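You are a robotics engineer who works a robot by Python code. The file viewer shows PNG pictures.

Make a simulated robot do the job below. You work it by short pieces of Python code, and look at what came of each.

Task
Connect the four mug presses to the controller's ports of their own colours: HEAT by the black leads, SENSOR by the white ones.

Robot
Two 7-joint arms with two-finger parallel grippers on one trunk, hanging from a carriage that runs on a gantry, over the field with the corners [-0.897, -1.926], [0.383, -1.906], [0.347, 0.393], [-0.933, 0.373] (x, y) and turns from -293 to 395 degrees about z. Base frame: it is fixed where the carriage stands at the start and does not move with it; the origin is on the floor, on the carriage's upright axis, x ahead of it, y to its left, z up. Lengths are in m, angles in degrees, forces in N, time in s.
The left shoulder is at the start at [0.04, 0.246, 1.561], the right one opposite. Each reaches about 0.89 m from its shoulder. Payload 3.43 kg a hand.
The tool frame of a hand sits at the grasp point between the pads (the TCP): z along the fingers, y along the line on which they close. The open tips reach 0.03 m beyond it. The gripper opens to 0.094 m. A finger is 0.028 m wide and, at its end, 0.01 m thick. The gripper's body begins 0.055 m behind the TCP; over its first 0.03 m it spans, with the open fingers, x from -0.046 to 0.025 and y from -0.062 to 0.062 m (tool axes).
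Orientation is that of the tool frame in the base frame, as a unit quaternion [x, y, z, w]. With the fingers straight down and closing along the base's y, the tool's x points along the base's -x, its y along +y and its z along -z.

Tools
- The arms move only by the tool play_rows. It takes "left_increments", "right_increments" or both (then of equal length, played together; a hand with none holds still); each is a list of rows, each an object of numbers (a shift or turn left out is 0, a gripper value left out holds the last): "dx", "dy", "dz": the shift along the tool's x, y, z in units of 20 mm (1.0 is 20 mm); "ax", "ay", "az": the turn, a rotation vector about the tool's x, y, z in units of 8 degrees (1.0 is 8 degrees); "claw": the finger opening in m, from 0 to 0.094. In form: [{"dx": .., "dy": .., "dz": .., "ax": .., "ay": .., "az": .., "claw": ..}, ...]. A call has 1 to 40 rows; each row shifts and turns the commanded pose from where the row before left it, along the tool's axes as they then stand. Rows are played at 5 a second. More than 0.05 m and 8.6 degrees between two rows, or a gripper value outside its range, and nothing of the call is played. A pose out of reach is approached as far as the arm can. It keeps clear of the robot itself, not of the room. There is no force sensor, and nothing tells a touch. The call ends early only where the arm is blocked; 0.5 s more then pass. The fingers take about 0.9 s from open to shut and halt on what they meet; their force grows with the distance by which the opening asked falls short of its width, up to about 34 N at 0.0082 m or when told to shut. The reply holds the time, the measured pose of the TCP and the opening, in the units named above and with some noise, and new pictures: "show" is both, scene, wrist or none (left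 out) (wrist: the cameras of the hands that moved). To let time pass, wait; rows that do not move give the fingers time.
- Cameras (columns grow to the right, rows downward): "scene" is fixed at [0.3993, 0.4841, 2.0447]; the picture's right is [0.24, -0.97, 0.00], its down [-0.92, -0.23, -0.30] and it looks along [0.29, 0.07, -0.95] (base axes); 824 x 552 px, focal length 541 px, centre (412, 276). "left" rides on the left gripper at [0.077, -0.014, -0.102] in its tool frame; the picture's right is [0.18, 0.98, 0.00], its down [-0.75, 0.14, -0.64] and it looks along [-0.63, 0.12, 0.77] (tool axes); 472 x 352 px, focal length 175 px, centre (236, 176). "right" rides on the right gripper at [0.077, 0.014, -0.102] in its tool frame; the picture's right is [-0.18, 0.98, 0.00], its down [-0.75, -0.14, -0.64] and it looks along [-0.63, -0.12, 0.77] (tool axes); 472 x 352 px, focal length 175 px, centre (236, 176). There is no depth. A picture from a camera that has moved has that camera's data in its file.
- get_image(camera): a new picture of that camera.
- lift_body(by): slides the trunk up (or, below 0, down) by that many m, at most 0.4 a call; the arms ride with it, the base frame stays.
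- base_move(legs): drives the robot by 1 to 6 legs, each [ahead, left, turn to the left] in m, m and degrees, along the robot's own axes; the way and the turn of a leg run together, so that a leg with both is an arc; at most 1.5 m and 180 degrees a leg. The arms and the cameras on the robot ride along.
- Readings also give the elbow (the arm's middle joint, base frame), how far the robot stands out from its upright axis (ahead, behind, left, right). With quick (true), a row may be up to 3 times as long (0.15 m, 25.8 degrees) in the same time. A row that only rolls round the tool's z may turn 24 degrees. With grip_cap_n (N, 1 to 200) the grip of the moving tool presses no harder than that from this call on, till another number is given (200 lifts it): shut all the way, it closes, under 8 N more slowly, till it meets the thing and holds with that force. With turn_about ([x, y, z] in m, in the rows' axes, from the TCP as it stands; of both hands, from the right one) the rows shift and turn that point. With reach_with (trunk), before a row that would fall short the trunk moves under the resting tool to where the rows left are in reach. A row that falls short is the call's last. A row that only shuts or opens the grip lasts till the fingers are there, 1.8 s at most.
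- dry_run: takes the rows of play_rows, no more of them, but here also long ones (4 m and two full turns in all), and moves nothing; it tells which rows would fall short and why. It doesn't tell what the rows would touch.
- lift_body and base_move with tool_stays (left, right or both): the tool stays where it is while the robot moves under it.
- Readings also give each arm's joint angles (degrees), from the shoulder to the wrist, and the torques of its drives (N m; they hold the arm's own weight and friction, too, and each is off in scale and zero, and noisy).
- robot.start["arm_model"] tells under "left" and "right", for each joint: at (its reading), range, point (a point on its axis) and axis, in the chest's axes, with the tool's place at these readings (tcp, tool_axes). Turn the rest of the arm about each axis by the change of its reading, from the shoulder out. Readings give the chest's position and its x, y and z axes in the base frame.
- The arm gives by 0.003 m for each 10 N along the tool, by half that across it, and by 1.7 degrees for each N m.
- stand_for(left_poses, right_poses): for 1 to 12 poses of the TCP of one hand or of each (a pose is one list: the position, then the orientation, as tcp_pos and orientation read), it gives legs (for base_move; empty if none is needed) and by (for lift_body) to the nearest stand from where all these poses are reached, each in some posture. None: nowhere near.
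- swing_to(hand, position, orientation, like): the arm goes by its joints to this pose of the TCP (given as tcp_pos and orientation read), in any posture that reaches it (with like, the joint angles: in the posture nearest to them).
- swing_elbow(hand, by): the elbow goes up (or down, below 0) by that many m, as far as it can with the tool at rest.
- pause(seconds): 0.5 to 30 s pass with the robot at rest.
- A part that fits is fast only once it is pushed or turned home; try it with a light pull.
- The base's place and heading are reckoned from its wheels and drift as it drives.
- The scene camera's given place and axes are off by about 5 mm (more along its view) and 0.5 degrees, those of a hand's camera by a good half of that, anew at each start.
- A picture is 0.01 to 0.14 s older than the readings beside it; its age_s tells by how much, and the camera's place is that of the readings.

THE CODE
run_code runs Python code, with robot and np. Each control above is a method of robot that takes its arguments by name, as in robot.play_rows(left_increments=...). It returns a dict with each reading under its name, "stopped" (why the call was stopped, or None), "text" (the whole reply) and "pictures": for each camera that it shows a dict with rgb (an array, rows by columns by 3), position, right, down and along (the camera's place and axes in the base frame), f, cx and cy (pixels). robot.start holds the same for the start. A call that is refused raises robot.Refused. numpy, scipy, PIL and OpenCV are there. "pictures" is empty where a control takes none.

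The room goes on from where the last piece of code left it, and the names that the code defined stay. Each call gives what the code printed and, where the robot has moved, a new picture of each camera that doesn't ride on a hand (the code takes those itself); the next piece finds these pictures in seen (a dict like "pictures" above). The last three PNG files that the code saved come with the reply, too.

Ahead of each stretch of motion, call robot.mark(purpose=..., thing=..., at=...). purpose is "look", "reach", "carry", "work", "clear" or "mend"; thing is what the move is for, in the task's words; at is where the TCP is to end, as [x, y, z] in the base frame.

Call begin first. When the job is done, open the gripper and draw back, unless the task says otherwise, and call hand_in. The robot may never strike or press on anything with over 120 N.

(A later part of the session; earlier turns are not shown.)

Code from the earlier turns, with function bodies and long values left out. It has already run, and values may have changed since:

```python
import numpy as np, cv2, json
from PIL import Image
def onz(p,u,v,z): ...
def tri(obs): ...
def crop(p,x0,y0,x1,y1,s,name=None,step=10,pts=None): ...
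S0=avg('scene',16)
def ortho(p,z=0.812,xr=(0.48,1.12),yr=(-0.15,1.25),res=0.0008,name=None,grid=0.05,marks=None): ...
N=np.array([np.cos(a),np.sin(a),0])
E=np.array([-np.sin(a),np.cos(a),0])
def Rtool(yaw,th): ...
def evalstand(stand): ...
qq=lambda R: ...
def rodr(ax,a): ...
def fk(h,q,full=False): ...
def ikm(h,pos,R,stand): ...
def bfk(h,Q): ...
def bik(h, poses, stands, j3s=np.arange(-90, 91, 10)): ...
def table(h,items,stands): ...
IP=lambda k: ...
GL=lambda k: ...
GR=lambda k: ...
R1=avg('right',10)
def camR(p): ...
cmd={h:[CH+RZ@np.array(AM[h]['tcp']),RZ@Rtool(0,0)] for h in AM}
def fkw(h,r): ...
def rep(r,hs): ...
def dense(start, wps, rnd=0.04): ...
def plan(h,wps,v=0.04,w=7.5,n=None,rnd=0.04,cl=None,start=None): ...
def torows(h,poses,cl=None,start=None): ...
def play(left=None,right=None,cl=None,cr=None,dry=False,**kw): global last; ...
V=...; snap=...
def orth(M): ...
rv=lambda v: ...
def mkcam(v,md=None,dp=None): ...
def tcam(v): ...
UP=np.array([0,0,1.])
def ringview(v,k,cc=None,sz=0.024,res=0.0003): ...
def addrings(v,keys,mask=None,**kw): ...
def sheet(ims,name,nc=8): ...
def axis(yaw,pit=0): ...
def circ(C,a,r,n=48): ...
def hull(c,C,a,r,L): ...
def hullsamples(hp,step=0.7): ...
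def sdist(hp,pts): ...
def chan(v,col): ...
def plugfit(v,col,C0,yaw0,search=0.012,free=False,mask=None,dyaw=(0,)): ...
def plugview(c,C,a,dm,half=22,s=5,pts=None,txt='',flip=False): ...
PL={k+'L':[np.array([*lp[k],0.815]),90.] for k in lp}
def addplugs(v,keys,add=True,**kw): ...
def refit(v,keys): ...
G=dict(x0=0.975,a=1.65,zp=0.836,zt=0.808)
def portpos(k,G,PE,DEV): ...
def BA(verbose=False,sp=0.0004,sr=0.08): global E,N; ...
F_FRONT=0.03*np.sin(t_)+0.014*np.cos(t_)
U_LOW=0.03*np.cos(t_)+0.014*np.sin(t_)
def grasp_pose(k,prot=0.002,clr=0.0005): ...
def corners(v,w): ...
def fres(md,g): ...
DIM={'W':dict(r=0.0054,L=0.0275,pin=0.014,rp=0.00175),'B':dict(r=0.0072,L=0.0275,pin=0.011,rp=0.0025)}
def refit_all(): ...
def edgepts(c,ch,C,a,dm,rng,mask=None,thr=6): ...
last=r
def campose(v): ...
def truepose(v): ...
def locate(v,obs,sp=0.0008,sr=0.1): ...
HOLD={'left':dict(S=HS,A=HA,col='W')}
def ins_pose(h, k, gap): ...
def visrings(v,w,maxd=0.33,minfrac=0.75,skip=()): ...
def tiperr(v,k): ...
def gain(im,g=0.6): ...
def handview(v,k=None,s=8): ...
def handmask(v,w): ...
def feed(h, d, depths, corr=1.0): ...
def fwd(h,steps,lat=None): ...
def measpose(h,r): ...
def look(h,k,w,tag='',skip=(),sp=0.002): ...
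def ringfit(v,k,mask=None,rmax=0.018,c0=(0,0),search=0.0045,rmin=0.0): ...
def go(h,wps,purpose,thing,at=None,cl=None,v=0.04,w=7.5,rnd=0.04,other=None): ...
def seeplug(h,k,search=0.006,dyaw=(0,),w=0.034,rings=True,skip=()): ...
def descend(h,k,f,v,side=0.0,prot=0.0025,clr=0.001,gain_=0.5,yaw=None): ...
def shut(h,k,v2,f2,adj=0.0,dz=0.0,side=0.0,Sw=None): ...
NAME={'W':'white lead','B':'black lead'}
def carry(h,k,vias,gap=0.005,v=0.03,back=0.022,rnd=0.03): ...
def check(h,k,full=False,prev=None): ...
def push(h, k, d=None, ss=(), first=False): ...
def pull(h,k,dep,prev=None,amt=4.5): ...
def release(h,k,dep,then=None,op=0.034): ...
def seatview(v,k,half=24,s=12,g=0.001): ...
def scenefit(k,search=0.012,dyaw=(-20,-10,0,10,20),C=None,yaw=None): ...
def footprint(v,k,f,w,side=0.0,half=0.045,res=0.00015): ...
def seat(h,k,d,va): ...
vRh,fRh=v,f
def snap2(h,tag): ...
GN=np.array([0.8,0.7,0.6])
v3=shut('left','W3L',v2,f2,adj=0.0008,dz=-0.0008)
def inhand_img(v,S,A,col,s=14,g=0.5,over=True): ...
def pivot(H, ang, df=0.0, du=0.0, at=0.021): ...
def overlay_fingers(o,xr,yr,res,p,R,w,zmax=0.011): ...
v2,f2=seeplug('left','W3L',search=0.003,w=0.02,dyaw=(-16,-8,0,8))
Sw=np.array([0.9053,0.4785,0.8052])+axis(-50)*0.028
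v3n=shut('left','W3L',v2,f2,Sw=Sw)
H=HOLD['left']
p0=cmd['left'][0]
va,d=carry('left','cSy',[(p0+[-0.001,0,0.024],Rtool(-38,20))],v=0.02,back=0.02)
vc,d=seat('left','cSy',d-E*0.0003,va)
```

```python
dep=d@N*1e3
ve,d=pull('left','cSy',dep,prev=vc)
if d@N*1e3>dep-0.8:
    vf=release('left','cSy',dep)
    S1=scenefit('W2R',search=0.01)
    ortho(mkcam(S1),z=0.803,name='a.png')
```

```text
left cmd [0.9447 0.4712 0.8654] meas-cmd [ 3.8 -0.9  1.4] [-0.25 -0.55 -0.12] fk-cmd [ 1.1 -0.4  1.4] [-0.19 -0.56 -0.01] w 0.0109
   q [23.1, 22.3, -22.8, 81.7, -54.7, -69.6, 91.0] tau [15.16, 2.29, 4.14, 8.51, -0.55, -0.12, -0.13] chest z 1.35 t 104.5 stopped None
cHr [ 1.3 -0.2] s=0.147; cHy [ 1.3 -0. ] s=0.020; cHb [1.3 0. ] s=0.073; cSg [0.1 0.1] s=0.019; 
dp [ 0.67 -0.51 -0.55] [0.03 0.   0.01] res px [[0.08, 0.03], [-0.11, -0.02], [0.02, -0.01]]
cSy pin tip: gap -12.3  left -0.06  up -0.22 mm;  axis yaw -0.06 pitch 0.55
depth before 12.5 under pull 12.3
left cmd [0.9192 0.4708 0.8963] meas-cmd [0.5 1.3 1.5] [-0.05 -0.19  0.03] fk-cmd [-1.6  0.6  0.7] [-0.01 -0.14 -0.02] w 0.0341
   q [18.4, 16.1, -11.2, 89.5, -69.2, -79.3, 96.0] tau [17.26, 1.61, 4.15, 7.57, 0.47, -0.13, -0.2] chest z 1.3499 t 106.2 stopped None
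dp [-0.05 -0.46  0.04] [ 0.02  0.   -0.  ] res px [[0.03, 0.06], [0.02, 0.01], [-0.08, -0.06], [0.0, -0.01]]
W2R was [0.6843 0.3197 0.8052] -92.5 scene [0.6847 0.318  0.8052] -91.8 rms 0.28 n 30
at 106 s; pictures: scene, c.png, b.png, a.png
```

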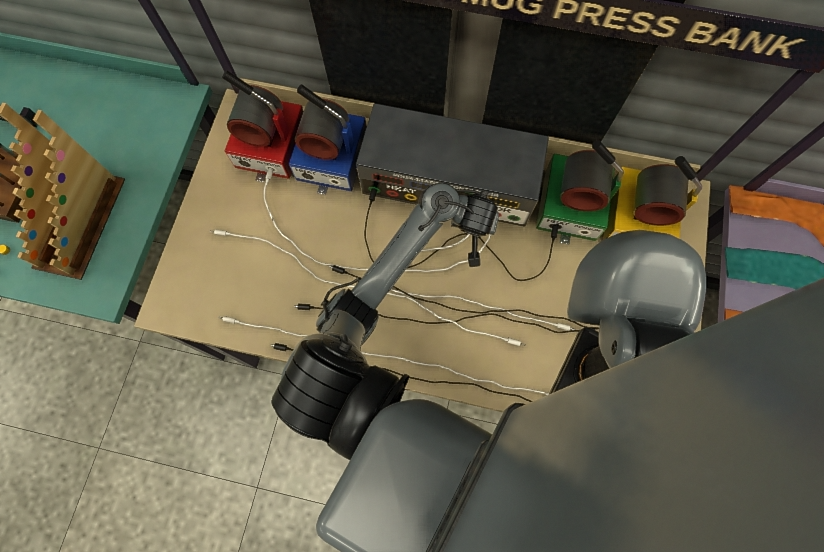

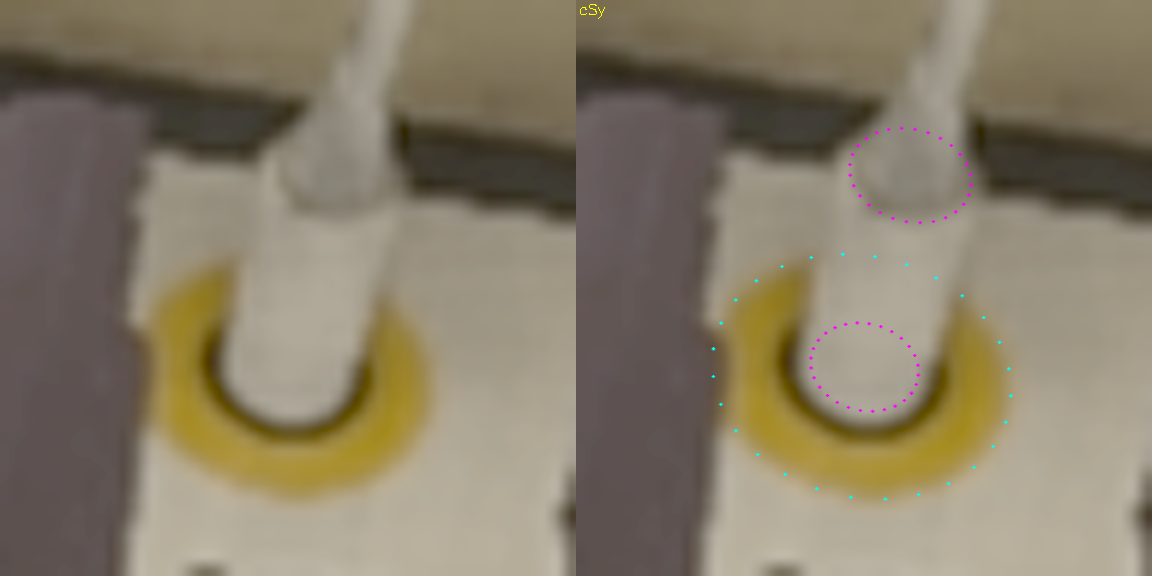

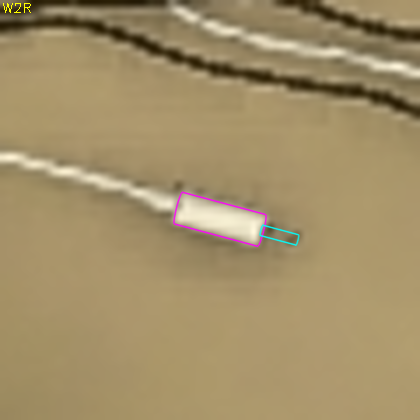

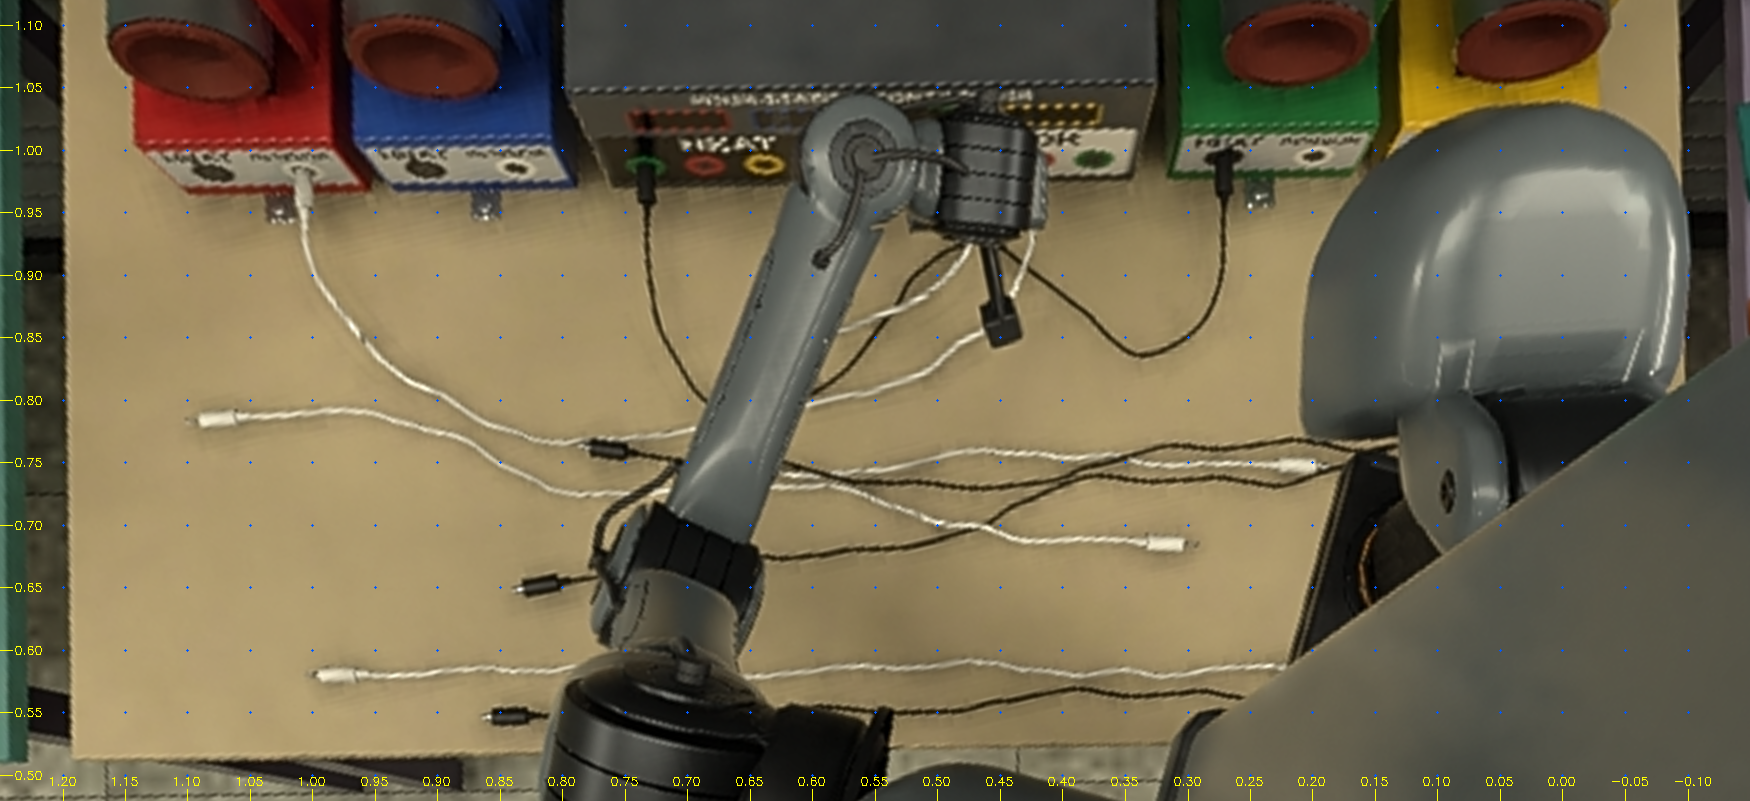

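```python
def hover(h,k,vias,up=0.04,cl=None,purpose='reach',side=0.0,**kw):
    g=grasp_pose(k); hv=(g[0]-axis(PL[k][1])*0.008+UP*up+side*g[1][:,1],g[1])
    r=go(h,list(vias)+[hv],purpose,NAME[k[0]],at=g[0],cl=cl)
    if r is None: return None,None
    w=last[h+'_grip_width']; v,f=seeplug(h,k,w=w,**kw); footprint(v,k,f,w,side=side); return v,f
v,f=hover('left','W2R',[(np.array([0.83,0.42,0.905]),Rtool(-35,20))])
```

```text
DRY 14 every row is in reach
left cmd [0.6853 0.3375 0.8733] meas-cmd [-0.3  0.7 -1.7] [ 0.05 -0.27 -0.18] fk-cmd [-2.8  1.2 -0.3] [ 0.16 -0.24 -0.18] w 0.0341
   q [39.0, 34.0, -72.5, 109.2, -64.8, -37.6, 65.5] tau [14.61, 0.67, 8.02, 5.5, 0.56, 0.19, -0.15] chest z 1.3504 t 110.7 stopped None
W2R was [0.6847 0.318  0.8052] -91.8 now [0.6848 0.3193 0.8052] -93.7 rms 0.16 n 58
true-cmd [-2.6  0.8 -0.6] tip clearance 39.9
at 111 s; pictures: scene, a.png, b.png
```

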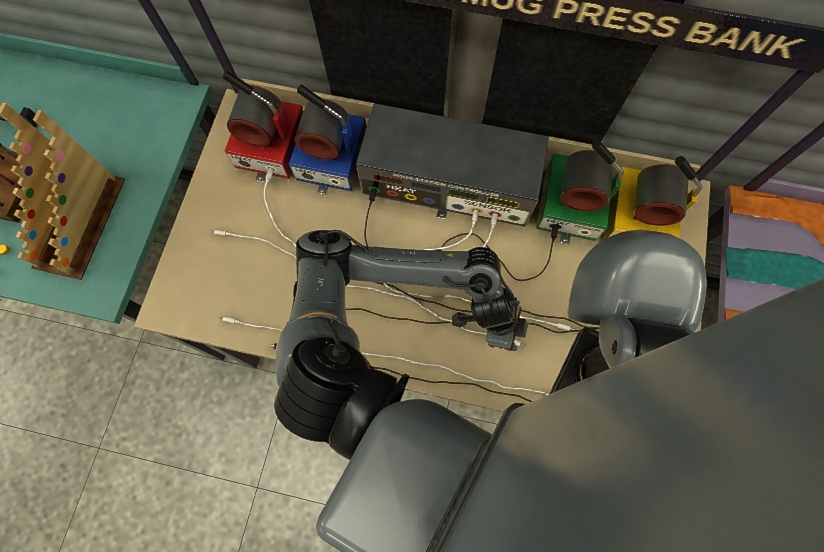

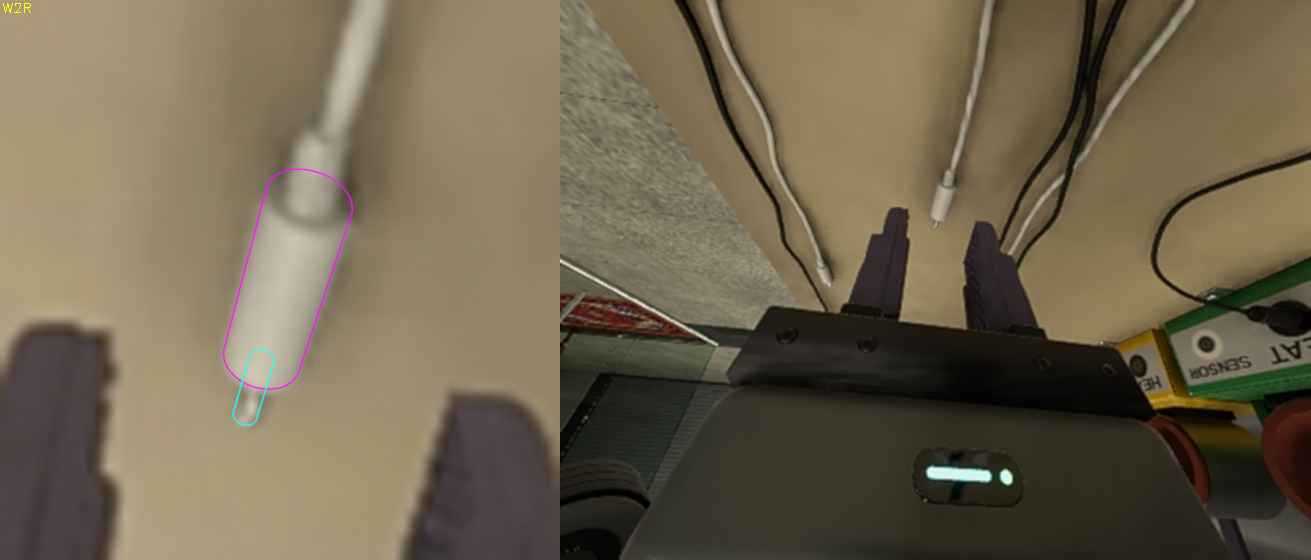

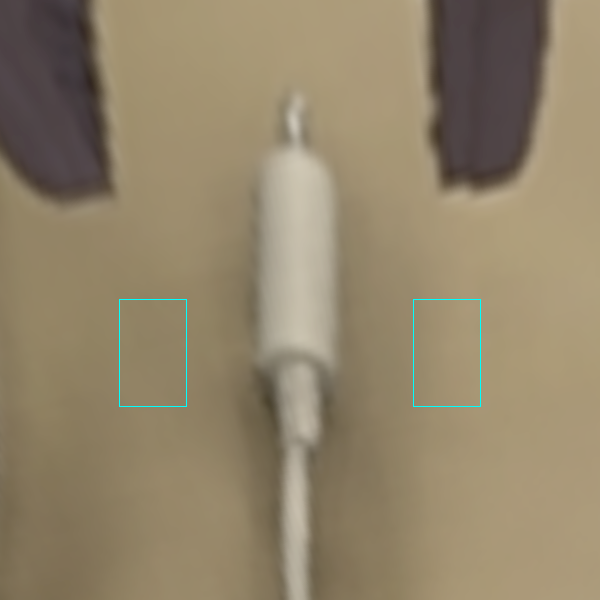

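```python
def take(h,k,v,f,prot=0.002,side=0.0,clr=0.0005):
    v2,f2=descend(h,k,f,v,prot=prot,clr=clr,gain_=GN,side=side)
    a=axis(f['yaw']); da=(f2['C']-f['C'])@a; print('low minus hover along axis %.1f'%(da*1e3))
    if k[0]=='W':
        f2['C']=f2['C']-a*da*(1.0 if abs(da)>0.0015 else 0.5); f2['yaw']=f['yaw']
    p,R=truepose(v2); a=axis(f2['yaw']); pr=(f2['C']-p)@a+DIM[k[0]]['L']/2-F_FRONT; cl_=p[2]-U_LOW-G['zt']
    if abs(pr-prot)>0.004 or cl_>0.0025: print('CHECK'); return v2,f2,None
    adj=pr-prot if abs(pr-prot)>0.0004 else 0.0; dz=-(cl_-0.0001) if cl_>0.0005 else 0.0
    v3=shut(h,k,v2,f2,adj=adj,dz=dz); Image.open('a.png').save('b.png')
    w=last[h+'_grip_width']; ok=(0.0095<w<0.012) if k[0]=='W' else (0.0125<w<0.015)
    return v2,f2,(v3 if ok else None)
v2,f2,v3=take('left','W2R',v,f)
if v3 is not None:
    p0=cmd['left'][0]
    va,d=carry('left','cSb',[(p0+[0.006,0.008,0.036],Rtool(-86,20)),(np.array([0.77,0.43,0.873]),Rtool(-45,20)),(np.array([0.86,0.505,0.873]),Rtool(-8,20))],rnd=0.05)
```

```text
left cmd [0.6876 0.3301 0.8337] meas-cmd [-0.6  1.2  0.4] [ 0.21 -0.08  0.  ] fk-cmd [-1.9 -0.6 -0.2] [ 0.14 -0.09  0.02] w 0.0341
   q [37.0, 31.8, -74.4, 101.8, -58.0, -36.8, 56.1] tau [14.51, 0.75, 7.53, 6.14, 0.49, 0.14, -0.14] chest z 1.3504 t 112.1 stopped None
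W2R was [0.6848 0.3193 0.8052] -93.7 now [0.685  0.3186 0.8052] -92.8 rms 0.14 n 55
true-cmd [-1.9 -0.4 -0. ] tip clearance 0.9
protrusion 1.7 side -0.0
low minus hover along axis 0.7
left cmd [0.6876 0.3307 0.8329] meas-cmd [0.1 1.6 1. ] [ 0.2  -0.24  0.03] fk-cmd [-0.4 -0.5 -0.5] [ 0.1 -0.2  0.1] w 0.0105
   q [37.9, 32.1, -75.6, 101.8, -57.2, -36.3, 56.4] tau [14.45, 1.07, 7.44, 5.86, 0.54, 0.32, -0.15] chest z 1.3498 t 113.0 stopped None
shoulder in tool [-0.0148  0.      0.0347] lean 19.83 protrusion 2.3 clearance -0.0
DRY 17 every row is in reach
left cmd [0.9311 0.5156 0.8663] meas-cmd [-0.7  0.9  1.8] [ 0.2  -0.33 -0.04] fk-cmd [-2.5 -0.4 -0.2] [ 0.25 -0.31 -0.04] w 0.0105
   q [38.5, 41.3, -54.3, 86.3, -62.7, -49.0, 123.0] tau [17.42, 5.43, 8.98, 5.08, 0.4, -0.1, -0.15] chest z 1.3497 t 116.9 stopped None
cHr [0.8 1.2] s=0.076; cHy [0.8 1.2] s=0.014; cHb [0.9 1.2] s=0.040; cSg [0.6 1. ] s=0.013; 
dp [ 0.15 -0.82 -1.21] [-0.01  0.    0.04] res px [[0.05, 0.01], [0.0, -0.02], [-0.07, -0.03], [0.01, 0.03]]
cSb pin tip: gap 6.9  left -0.76  up 0.84 mm;  axis yaw -0.01 pitch 0.32
at 117 s; pictures: scene, b.png, a.png
```

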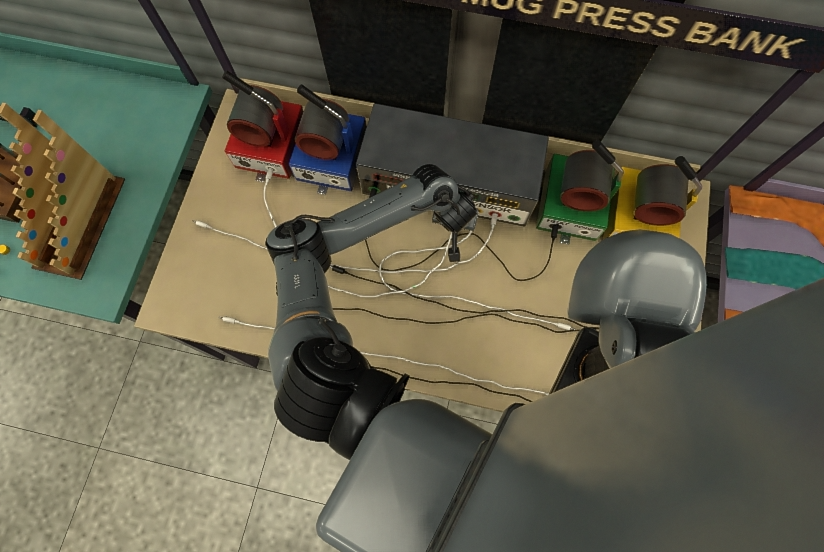

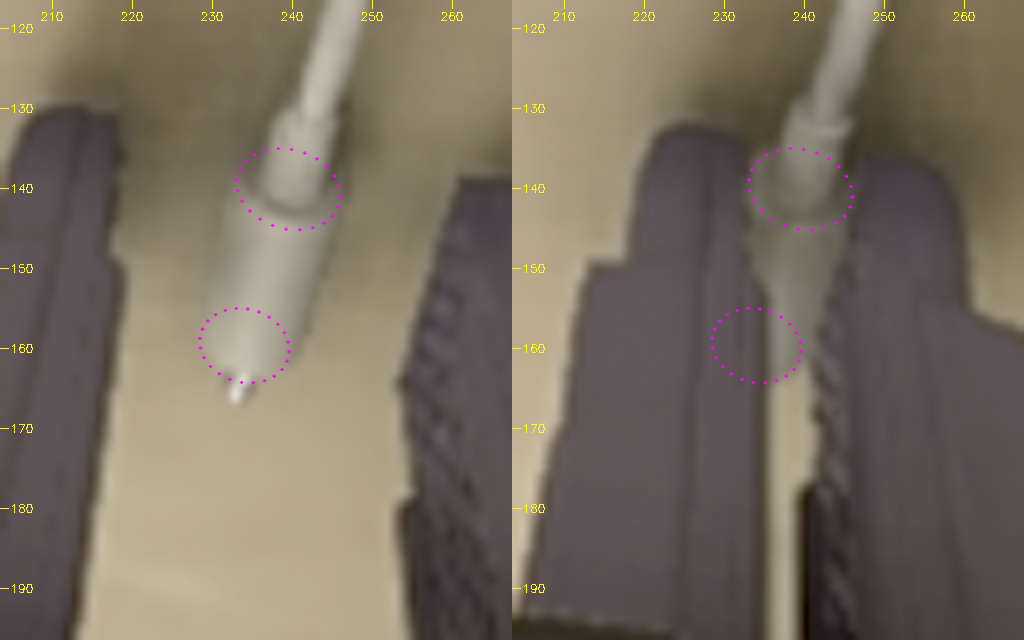

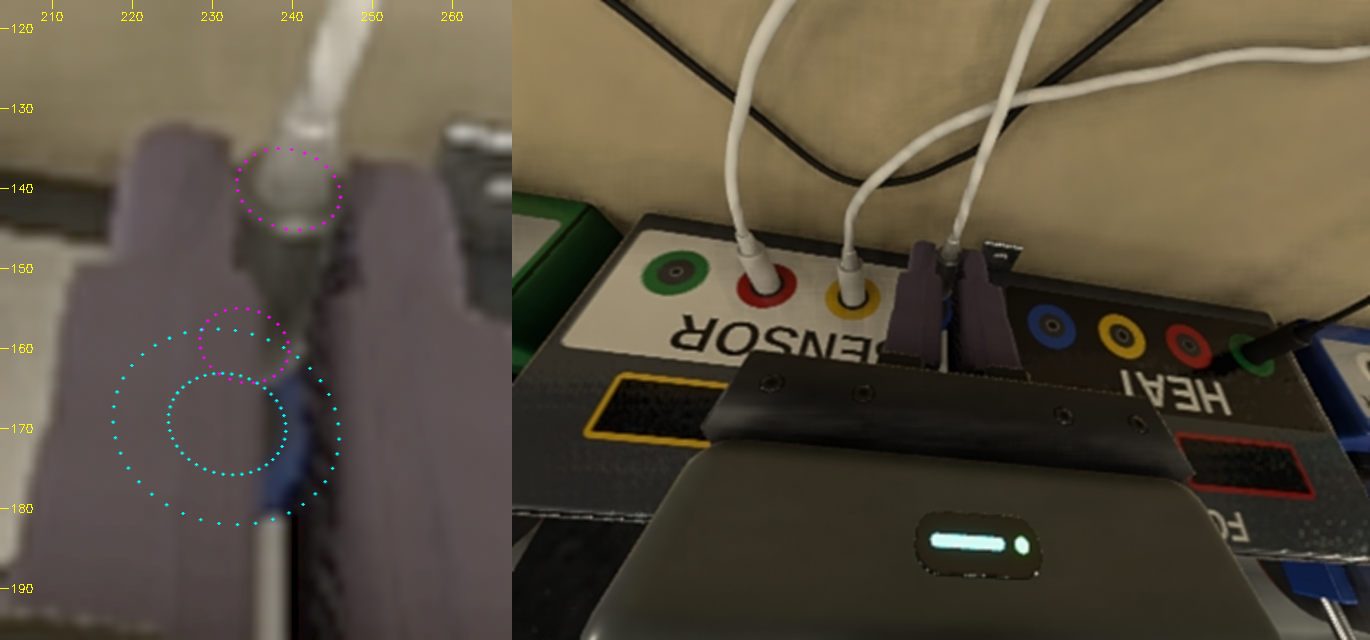

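```python
HOME={'W':11.3,'B':8.2}
def finish(h,k,d,va):
    vc,d=seat(h,k,d,va); dep=d@N*1e3; col=HOLD[h]['col']
    if dep<HOME[col]: print('NOT HOME',dep); return vc,dep,False
    ve,d=pull(h,k,dep,prev=vc)
    return ve,dep,d@N*1e3>dep-0.8
ve,dep,ok=finish('left','cSb',d,va); print(ok)
if ok:
    vf=release('left','cSb',dep)
    S1=scenefit('W2L',C=onz(mkcam(S0),202,224,0.805),yaw=85)
    ortho(mkcam(S1),z=0.803,name='b.png')
```

```text
left cmd [0.943  0.5165 0.8657] meas-cmd [-3.9  0.8  1.8] [0.18 0.03 0.07] fk-cmd [-3.3 -0.4  0.4] [ 0.23 -0.06 -0.01] w 0.0105
   q [39.5, 40.5, -54.1, 83.7, -62.4, -48.1, 121.3] tau [20.75, 4.67, 9.94, 4.44, 1.0, -0.31, -0.2] chest z 1.3498 t 117.9 stopped None
cHr [2.3 0.3] s=0.092; cHy [1.9 0.5] s=0.018; cHb [1.6 0.6] s=0.034; cSg [0.2 0.8] s=0.017; 
dp [ 0.98 -0.94 -1.24] [ 0.04  0.   -0.02] res px [[0.01, 0.08], [-0.01, -0.02], [-0.02, -0.03], [0.01, -0.02]]
cSb pin tip: gap -2.5  left -0.21  up 0.01 mm;  axis yaw 0.00 pitch 0.02
left cmd [0.96   0.5168 0.8681] meas-cmd [-8.   1.2 -0.9] [ 0.23  0.84 -0.27] fk-cmd [-8.1 -0.3  0.3] [ 0.25  0.75 -0.27] w 0.0105
   q [41.0, 39.3, -53.8, 80.3, -63.0, -46.8, 119.5] tau [25.72, 6.56, 12.71, 2.91, 3.04, -1.61, -0.13] chest z 1.3512 t 119.1 stopped None
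cHr [-2.4  3.2] s=0.103; cHy [-1.6  3.4] s=0.014; cHb [-0.7  3.4] s=0.024; cSg [3.3 3.7] s=0.017; 
dp [-2.51 -0.98 -1.62] [ 0.06  0.01 -0.03] res px [[0.02, 0.05], [0.01, -0.03], [-0.04, 0.01], [0.01, -0.05]]
cSb pin tip: gap -12.5  left -0.21  up -0.34 mm;  axis yaw -0.29 pitch -0.80
left cmd [0.946  0.5166 0.8645] meas-cmd [4.  0.5 1.5] [-0.15 -0.56  0.01] fk-cmd [1.2 0.  0.9] [-0.02 -0.53  0.19] w 0.0105
   q [39.7, 40.2, -54.0, 82.4, -60.9, -47.8, 119.7] tau [15.92, 4.31, 7.14, 5.5, -0.82, 0.44, -0.1] chest z 1.3502 t 120.1 stopped None
cHr [ 1.8 -1.6] s=0.104; cHy [ 1.5 -1.4] s=0.014; cHb [ 1.3 -1.3] s=0.032; cSg [ 0.1 -0.6] s=0.016; 
dp [ 0.74 -0.74  0.54] [ 0.13  0.   -0.03] res px [[0.06, 0.1], [-0.0, -0.0], [-0.1, -0.0], [0.03, -0.07]]
cSb pin tip: gap -12.5  left -0.09  up 0.24 mm;  axis yaw 0.07 pitch 0.55
depth before 12.5 under pull 12.5
True
left cmd [0.9205 0.5162 0.8954] meas-cmd [-0.5  2.2  0.4] [-0.31 -0.2   0.21] fk-cmd [-1.7  0.   1.2] [-0.31 -0.13  0.05] w 0.0334
   q [38.4, 42.5, -50.8, 91.5, -70.7, -49.6, 129.4] tau [18.24, 4.53, 8.82, 4.49, 0.28, -0.11, -0.2] chest z 1.3507 t 121.8 stopped None
dp [-0.01 -0.01 -0.39] [ 0.02  0.   -0.02] res px [[-0.01, 0.03], [-0.01, 0.01], [0.01, -0.05]]
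W2L was [0.7847 1.0721 0.8052] 93.8 scene [0.7942 1.1242 0.8052] 82.3 rms 0.33 n 28
at 122 s; pictures: scene, a.png, c.png, b.png
```

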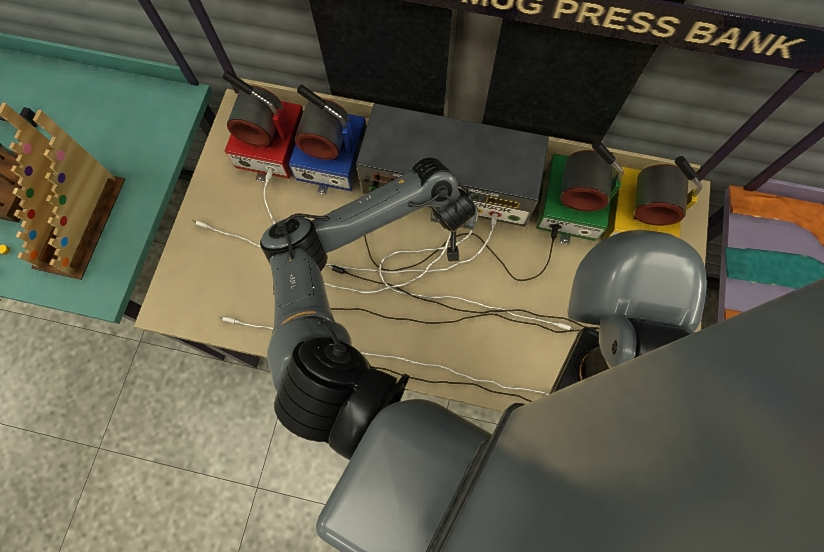

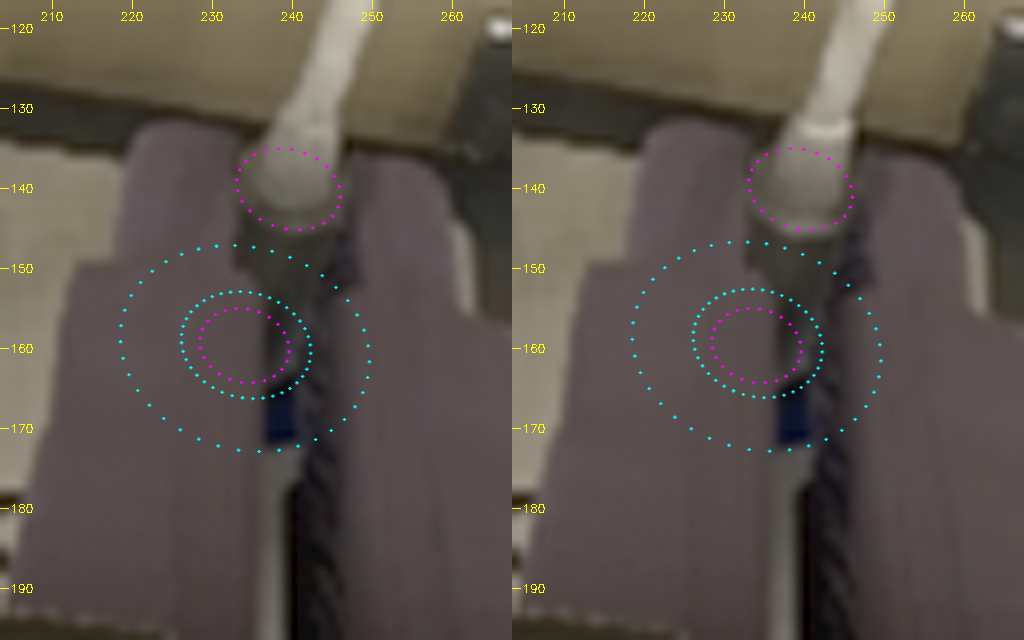

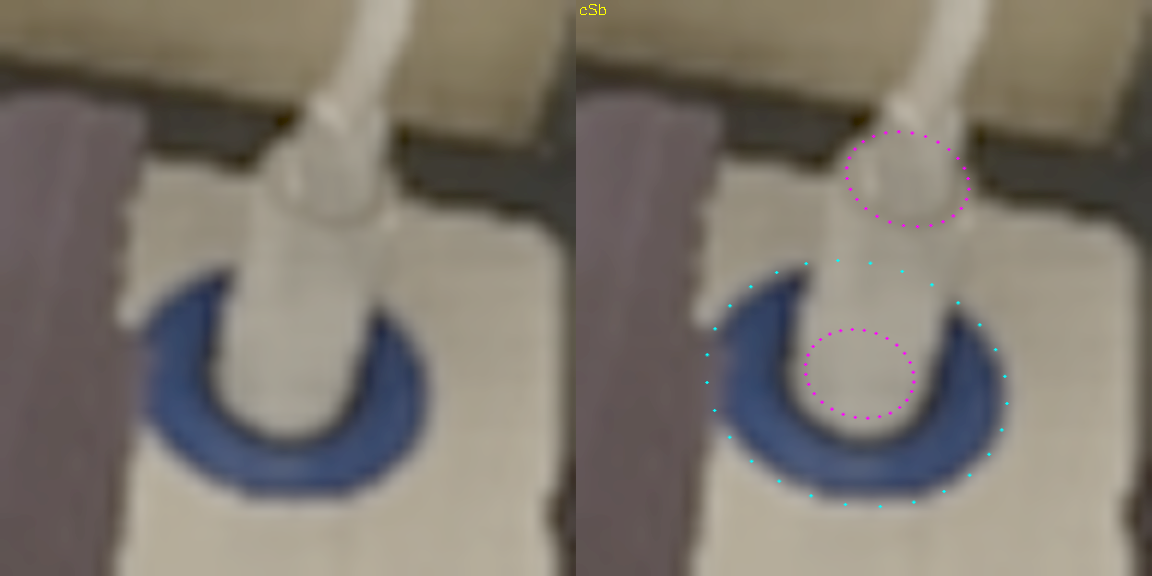

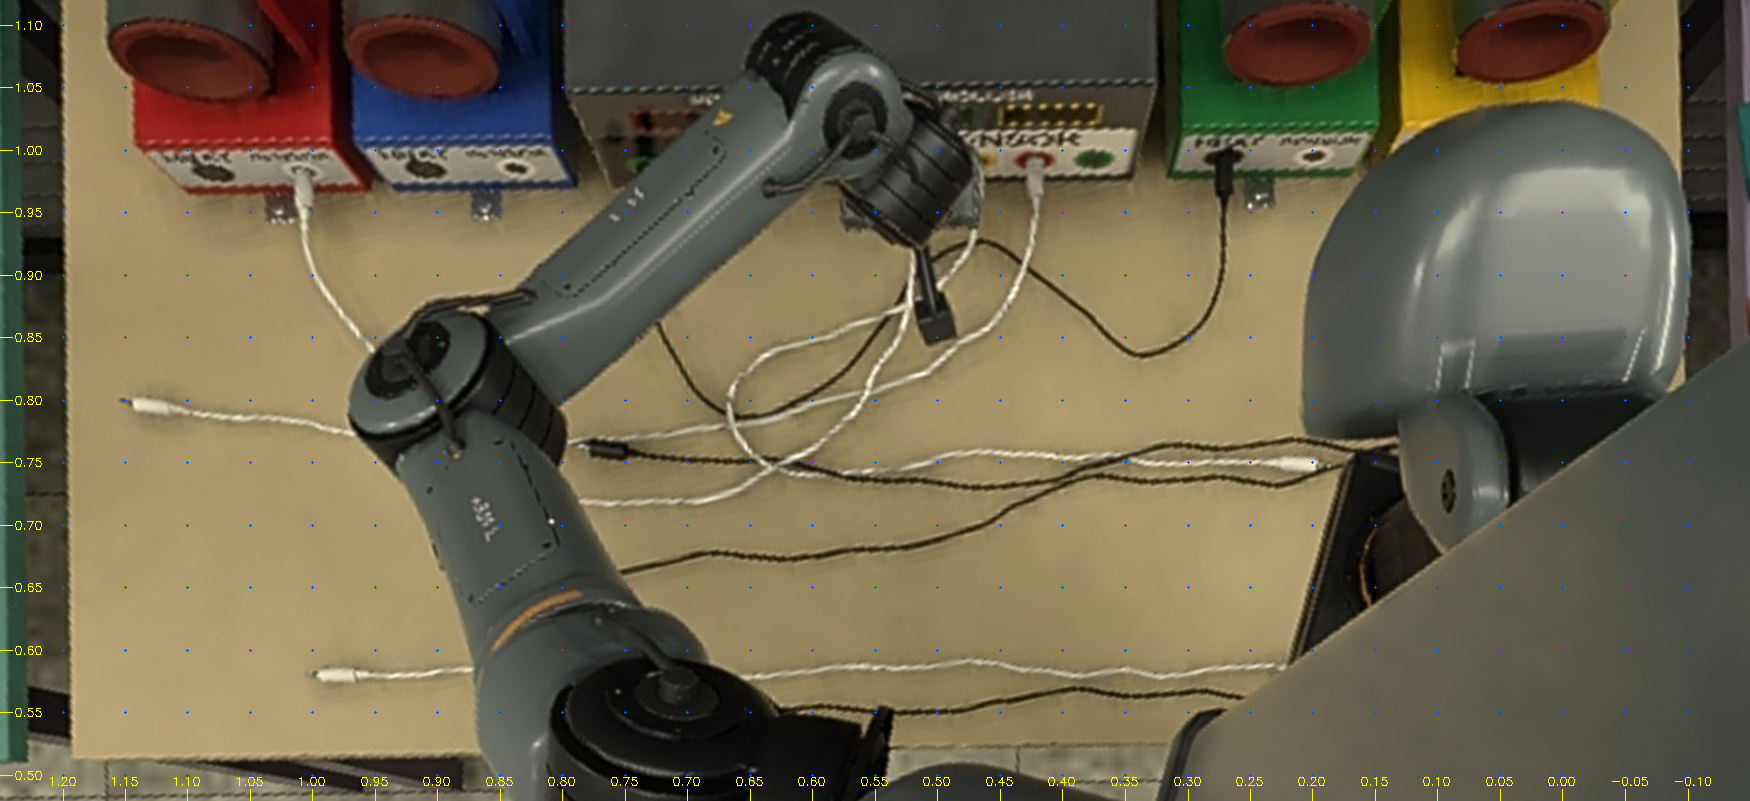

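```python
vr=snap2('right','park')
Image.fromarray(cv2.resize(vr['rgb'],(708,528),interpolation=cv2.INTER_CUBIC)).save('c.png')
g=grasp_pose('B3R')
r=play(left=plan('left',[(np.array([0.86,0.33,0.91]),Rtool(-32,20)),(g[0]-axis(PL['B3R'][1])*0.008+UP*0.04,g[1]),g]),dry=True)
if 'every row is in reach' in r['text']:
    v,f=hover('left','B3R',[(np.array([0.86,0.33,0.91]),Rtool(-32,20))],cl=0.026)
```

```text
DRY 14 every row is in reach
DRY 13 every row is in reach
left cmd [0.7817 0.0832 0.8733] meas-cmd [2.1 0.3 1.3] [0.05 0.1  0.01] fk-cmd [-0.3 -2.2  1.3] [0.02 0.02 0.03] w 0.0254
   q [55.6, -11.6, -75.9, 46.5, -54.8, -33.0, 68.8] tau [21.37, -6.62, 6.82, 4.58, 0.63, 0.23, -0.21] chest z 1.3505 t 125.1 stopped None
yH [-0.4  0.1]; dp [ 0.06  0.29 -0.05] [0.   0.   0.02] res px [[0.05, -0.04]]
B3R was [0.7876 0.0643 0.8068] -72.6 now [0.7868 0.0629 0.8068] -72.1 rms 0.12 n 87
true-cmd [-0.  -1.5  1.3] tip clearance 41.8
at 125 s; pictures: scene, c.png, a.png, b.png
```

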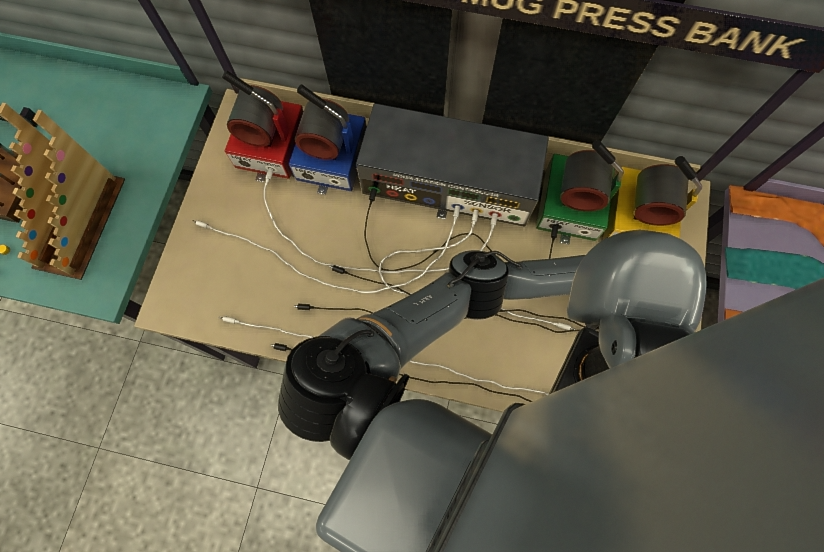

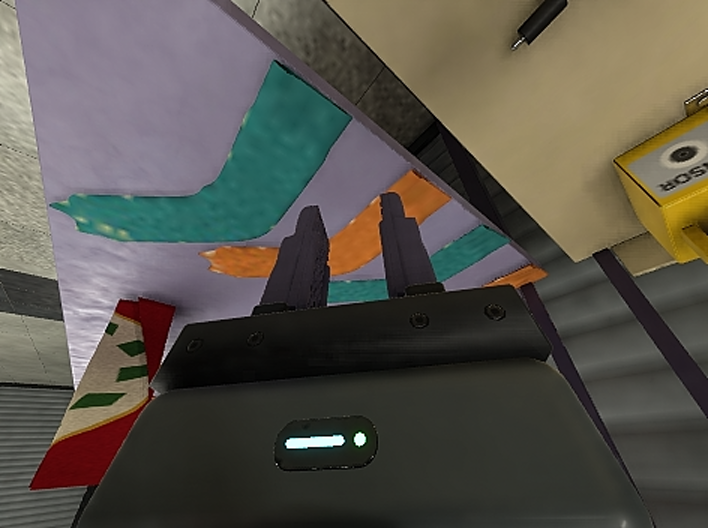

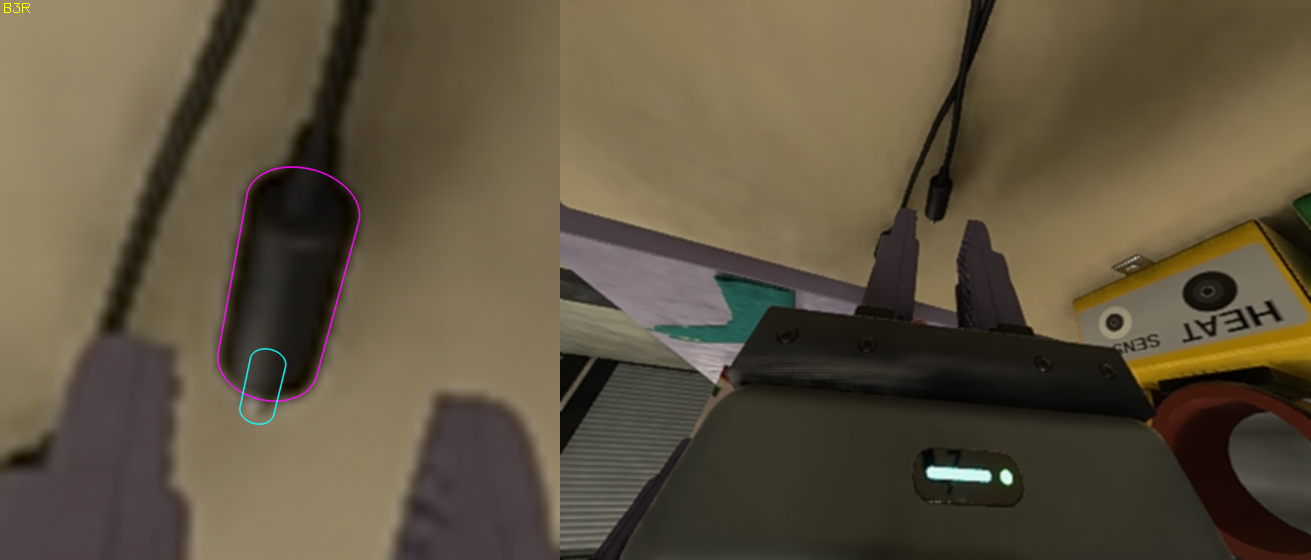

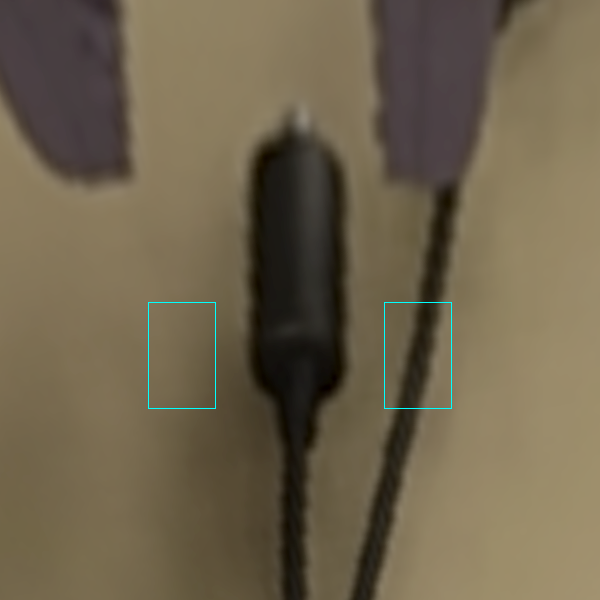

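```python
vx=snap('left',30,'x'); V.pop()
old=[u for u in V if u['tag']=='find'][0]
Image.fromarray(np.hstack([gain(crop(vx,230,0,290,100,8),0.45),gain(crop(vRh,90,60,190,160,8),0.45)])).save('a.png')
old2=[u for u in V if u['tag']=='W2R'][0]
Image.fromarray(np.hstack([gain(crop(old2,280,0,380,150,6),0.45),gain(crop(R1,240,0,340,75,12),0.45)[:900,:1000]])).save('b.png')
```

```text
at 125 s; pictures: a.png, b.png
```

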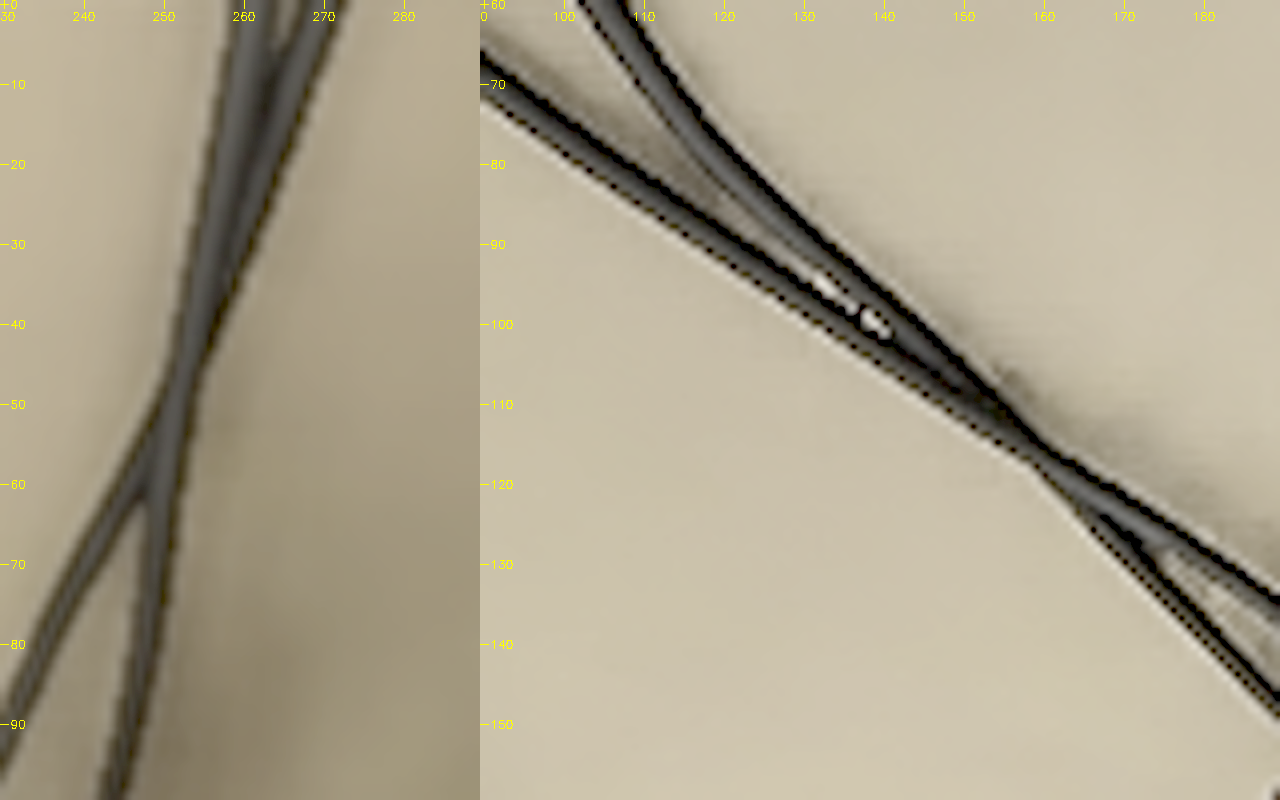

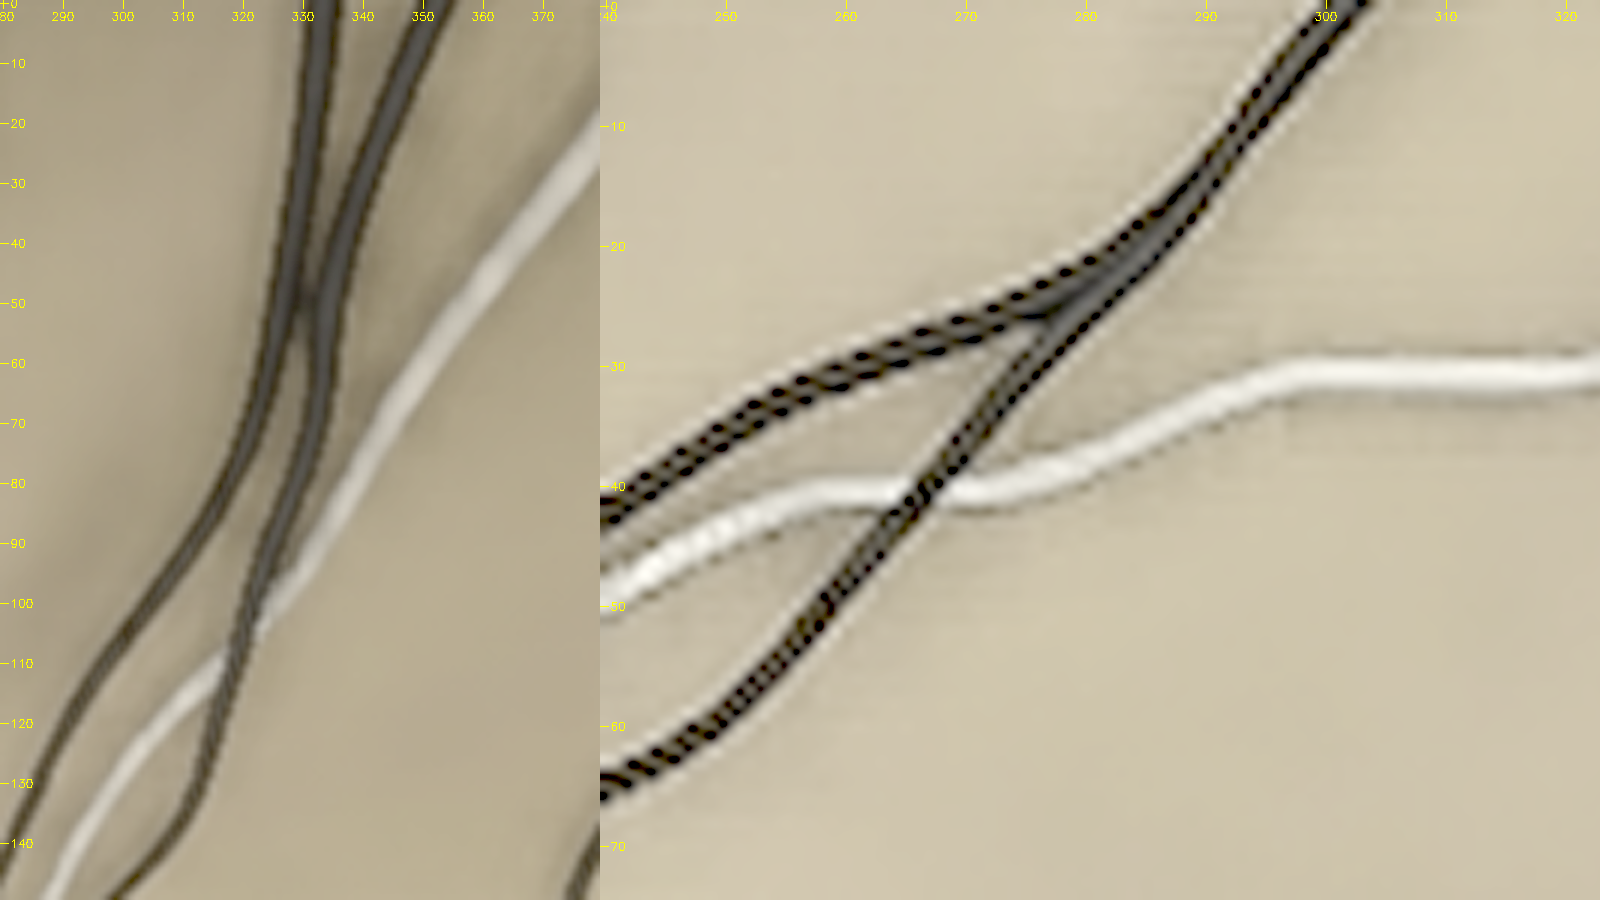

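```python
k='B3R'; PL[k]=[f['C'].copy(),f['yaw']]
g=grasp_pose(k,prot=0.002,clr=0.0008); e=(truepose(v)[0]-cmd['left'][0])*GN; a=axis(f['yaw']); b=g[1][:,1]
P=lambda fw,sd,up:(g[0]-e+a*fw+b*sd+UP*up,g[1])
play(left=[P(0.004,0.003,0.030),P(0.016,0.0042,0.016),P(0.021,0.0042,0.005),P(0.021,0.0042,0.0),P(0.015,0.003,0),P(0.006,0.002,0),P(0,0.0015,0)])
v2,f2=seeplug('left',k,search=0.004,w=0.0254)
p,R=truepose(v2); print('protrusion %.1f side %.1f'%(((f2['C']-p)@a+0.0136-F_FRONT)*1e3,(f2['C']-p)@R[:,1]*1e3))
```

```text
left cmd [0.7846 0.0757 0.8328] meas-cmd [  9.1 -17.6   8.8] [-0.02 -0.08 -0.03] fk-cmd [  7.4 -18.8   7.8] [ 0.17 -0.06  0.  ] w 0.0254
   q [55.0, -24.1, -71.6, 19.9, -44.8, -28.3, 51.6] tau [20.54, -7.84, 3.8, 5.53, 0.4, 0.3, -0.13] chest z 1.3514 t 126.4 stopped None
yH [ 0.8 -0.4]; yS [ 0.9 -0.3]; dp [-0.09 -0.6   0.27] [ 0.   -0.02 -0.05] res px [[-0.05, 0.08], [-0.05, 0.04]]
B3R was [0.7868 0.0629 0.8068] -72.1 now [0.787  0.0636 0.8068] -71.7 rms 0.14 n 111
true-cmd [  7.4 -19.4   8.3] tip clearance 8.3
protrusion -18.3 side -2.6
at 126 s; pictures: scene, a.png
```

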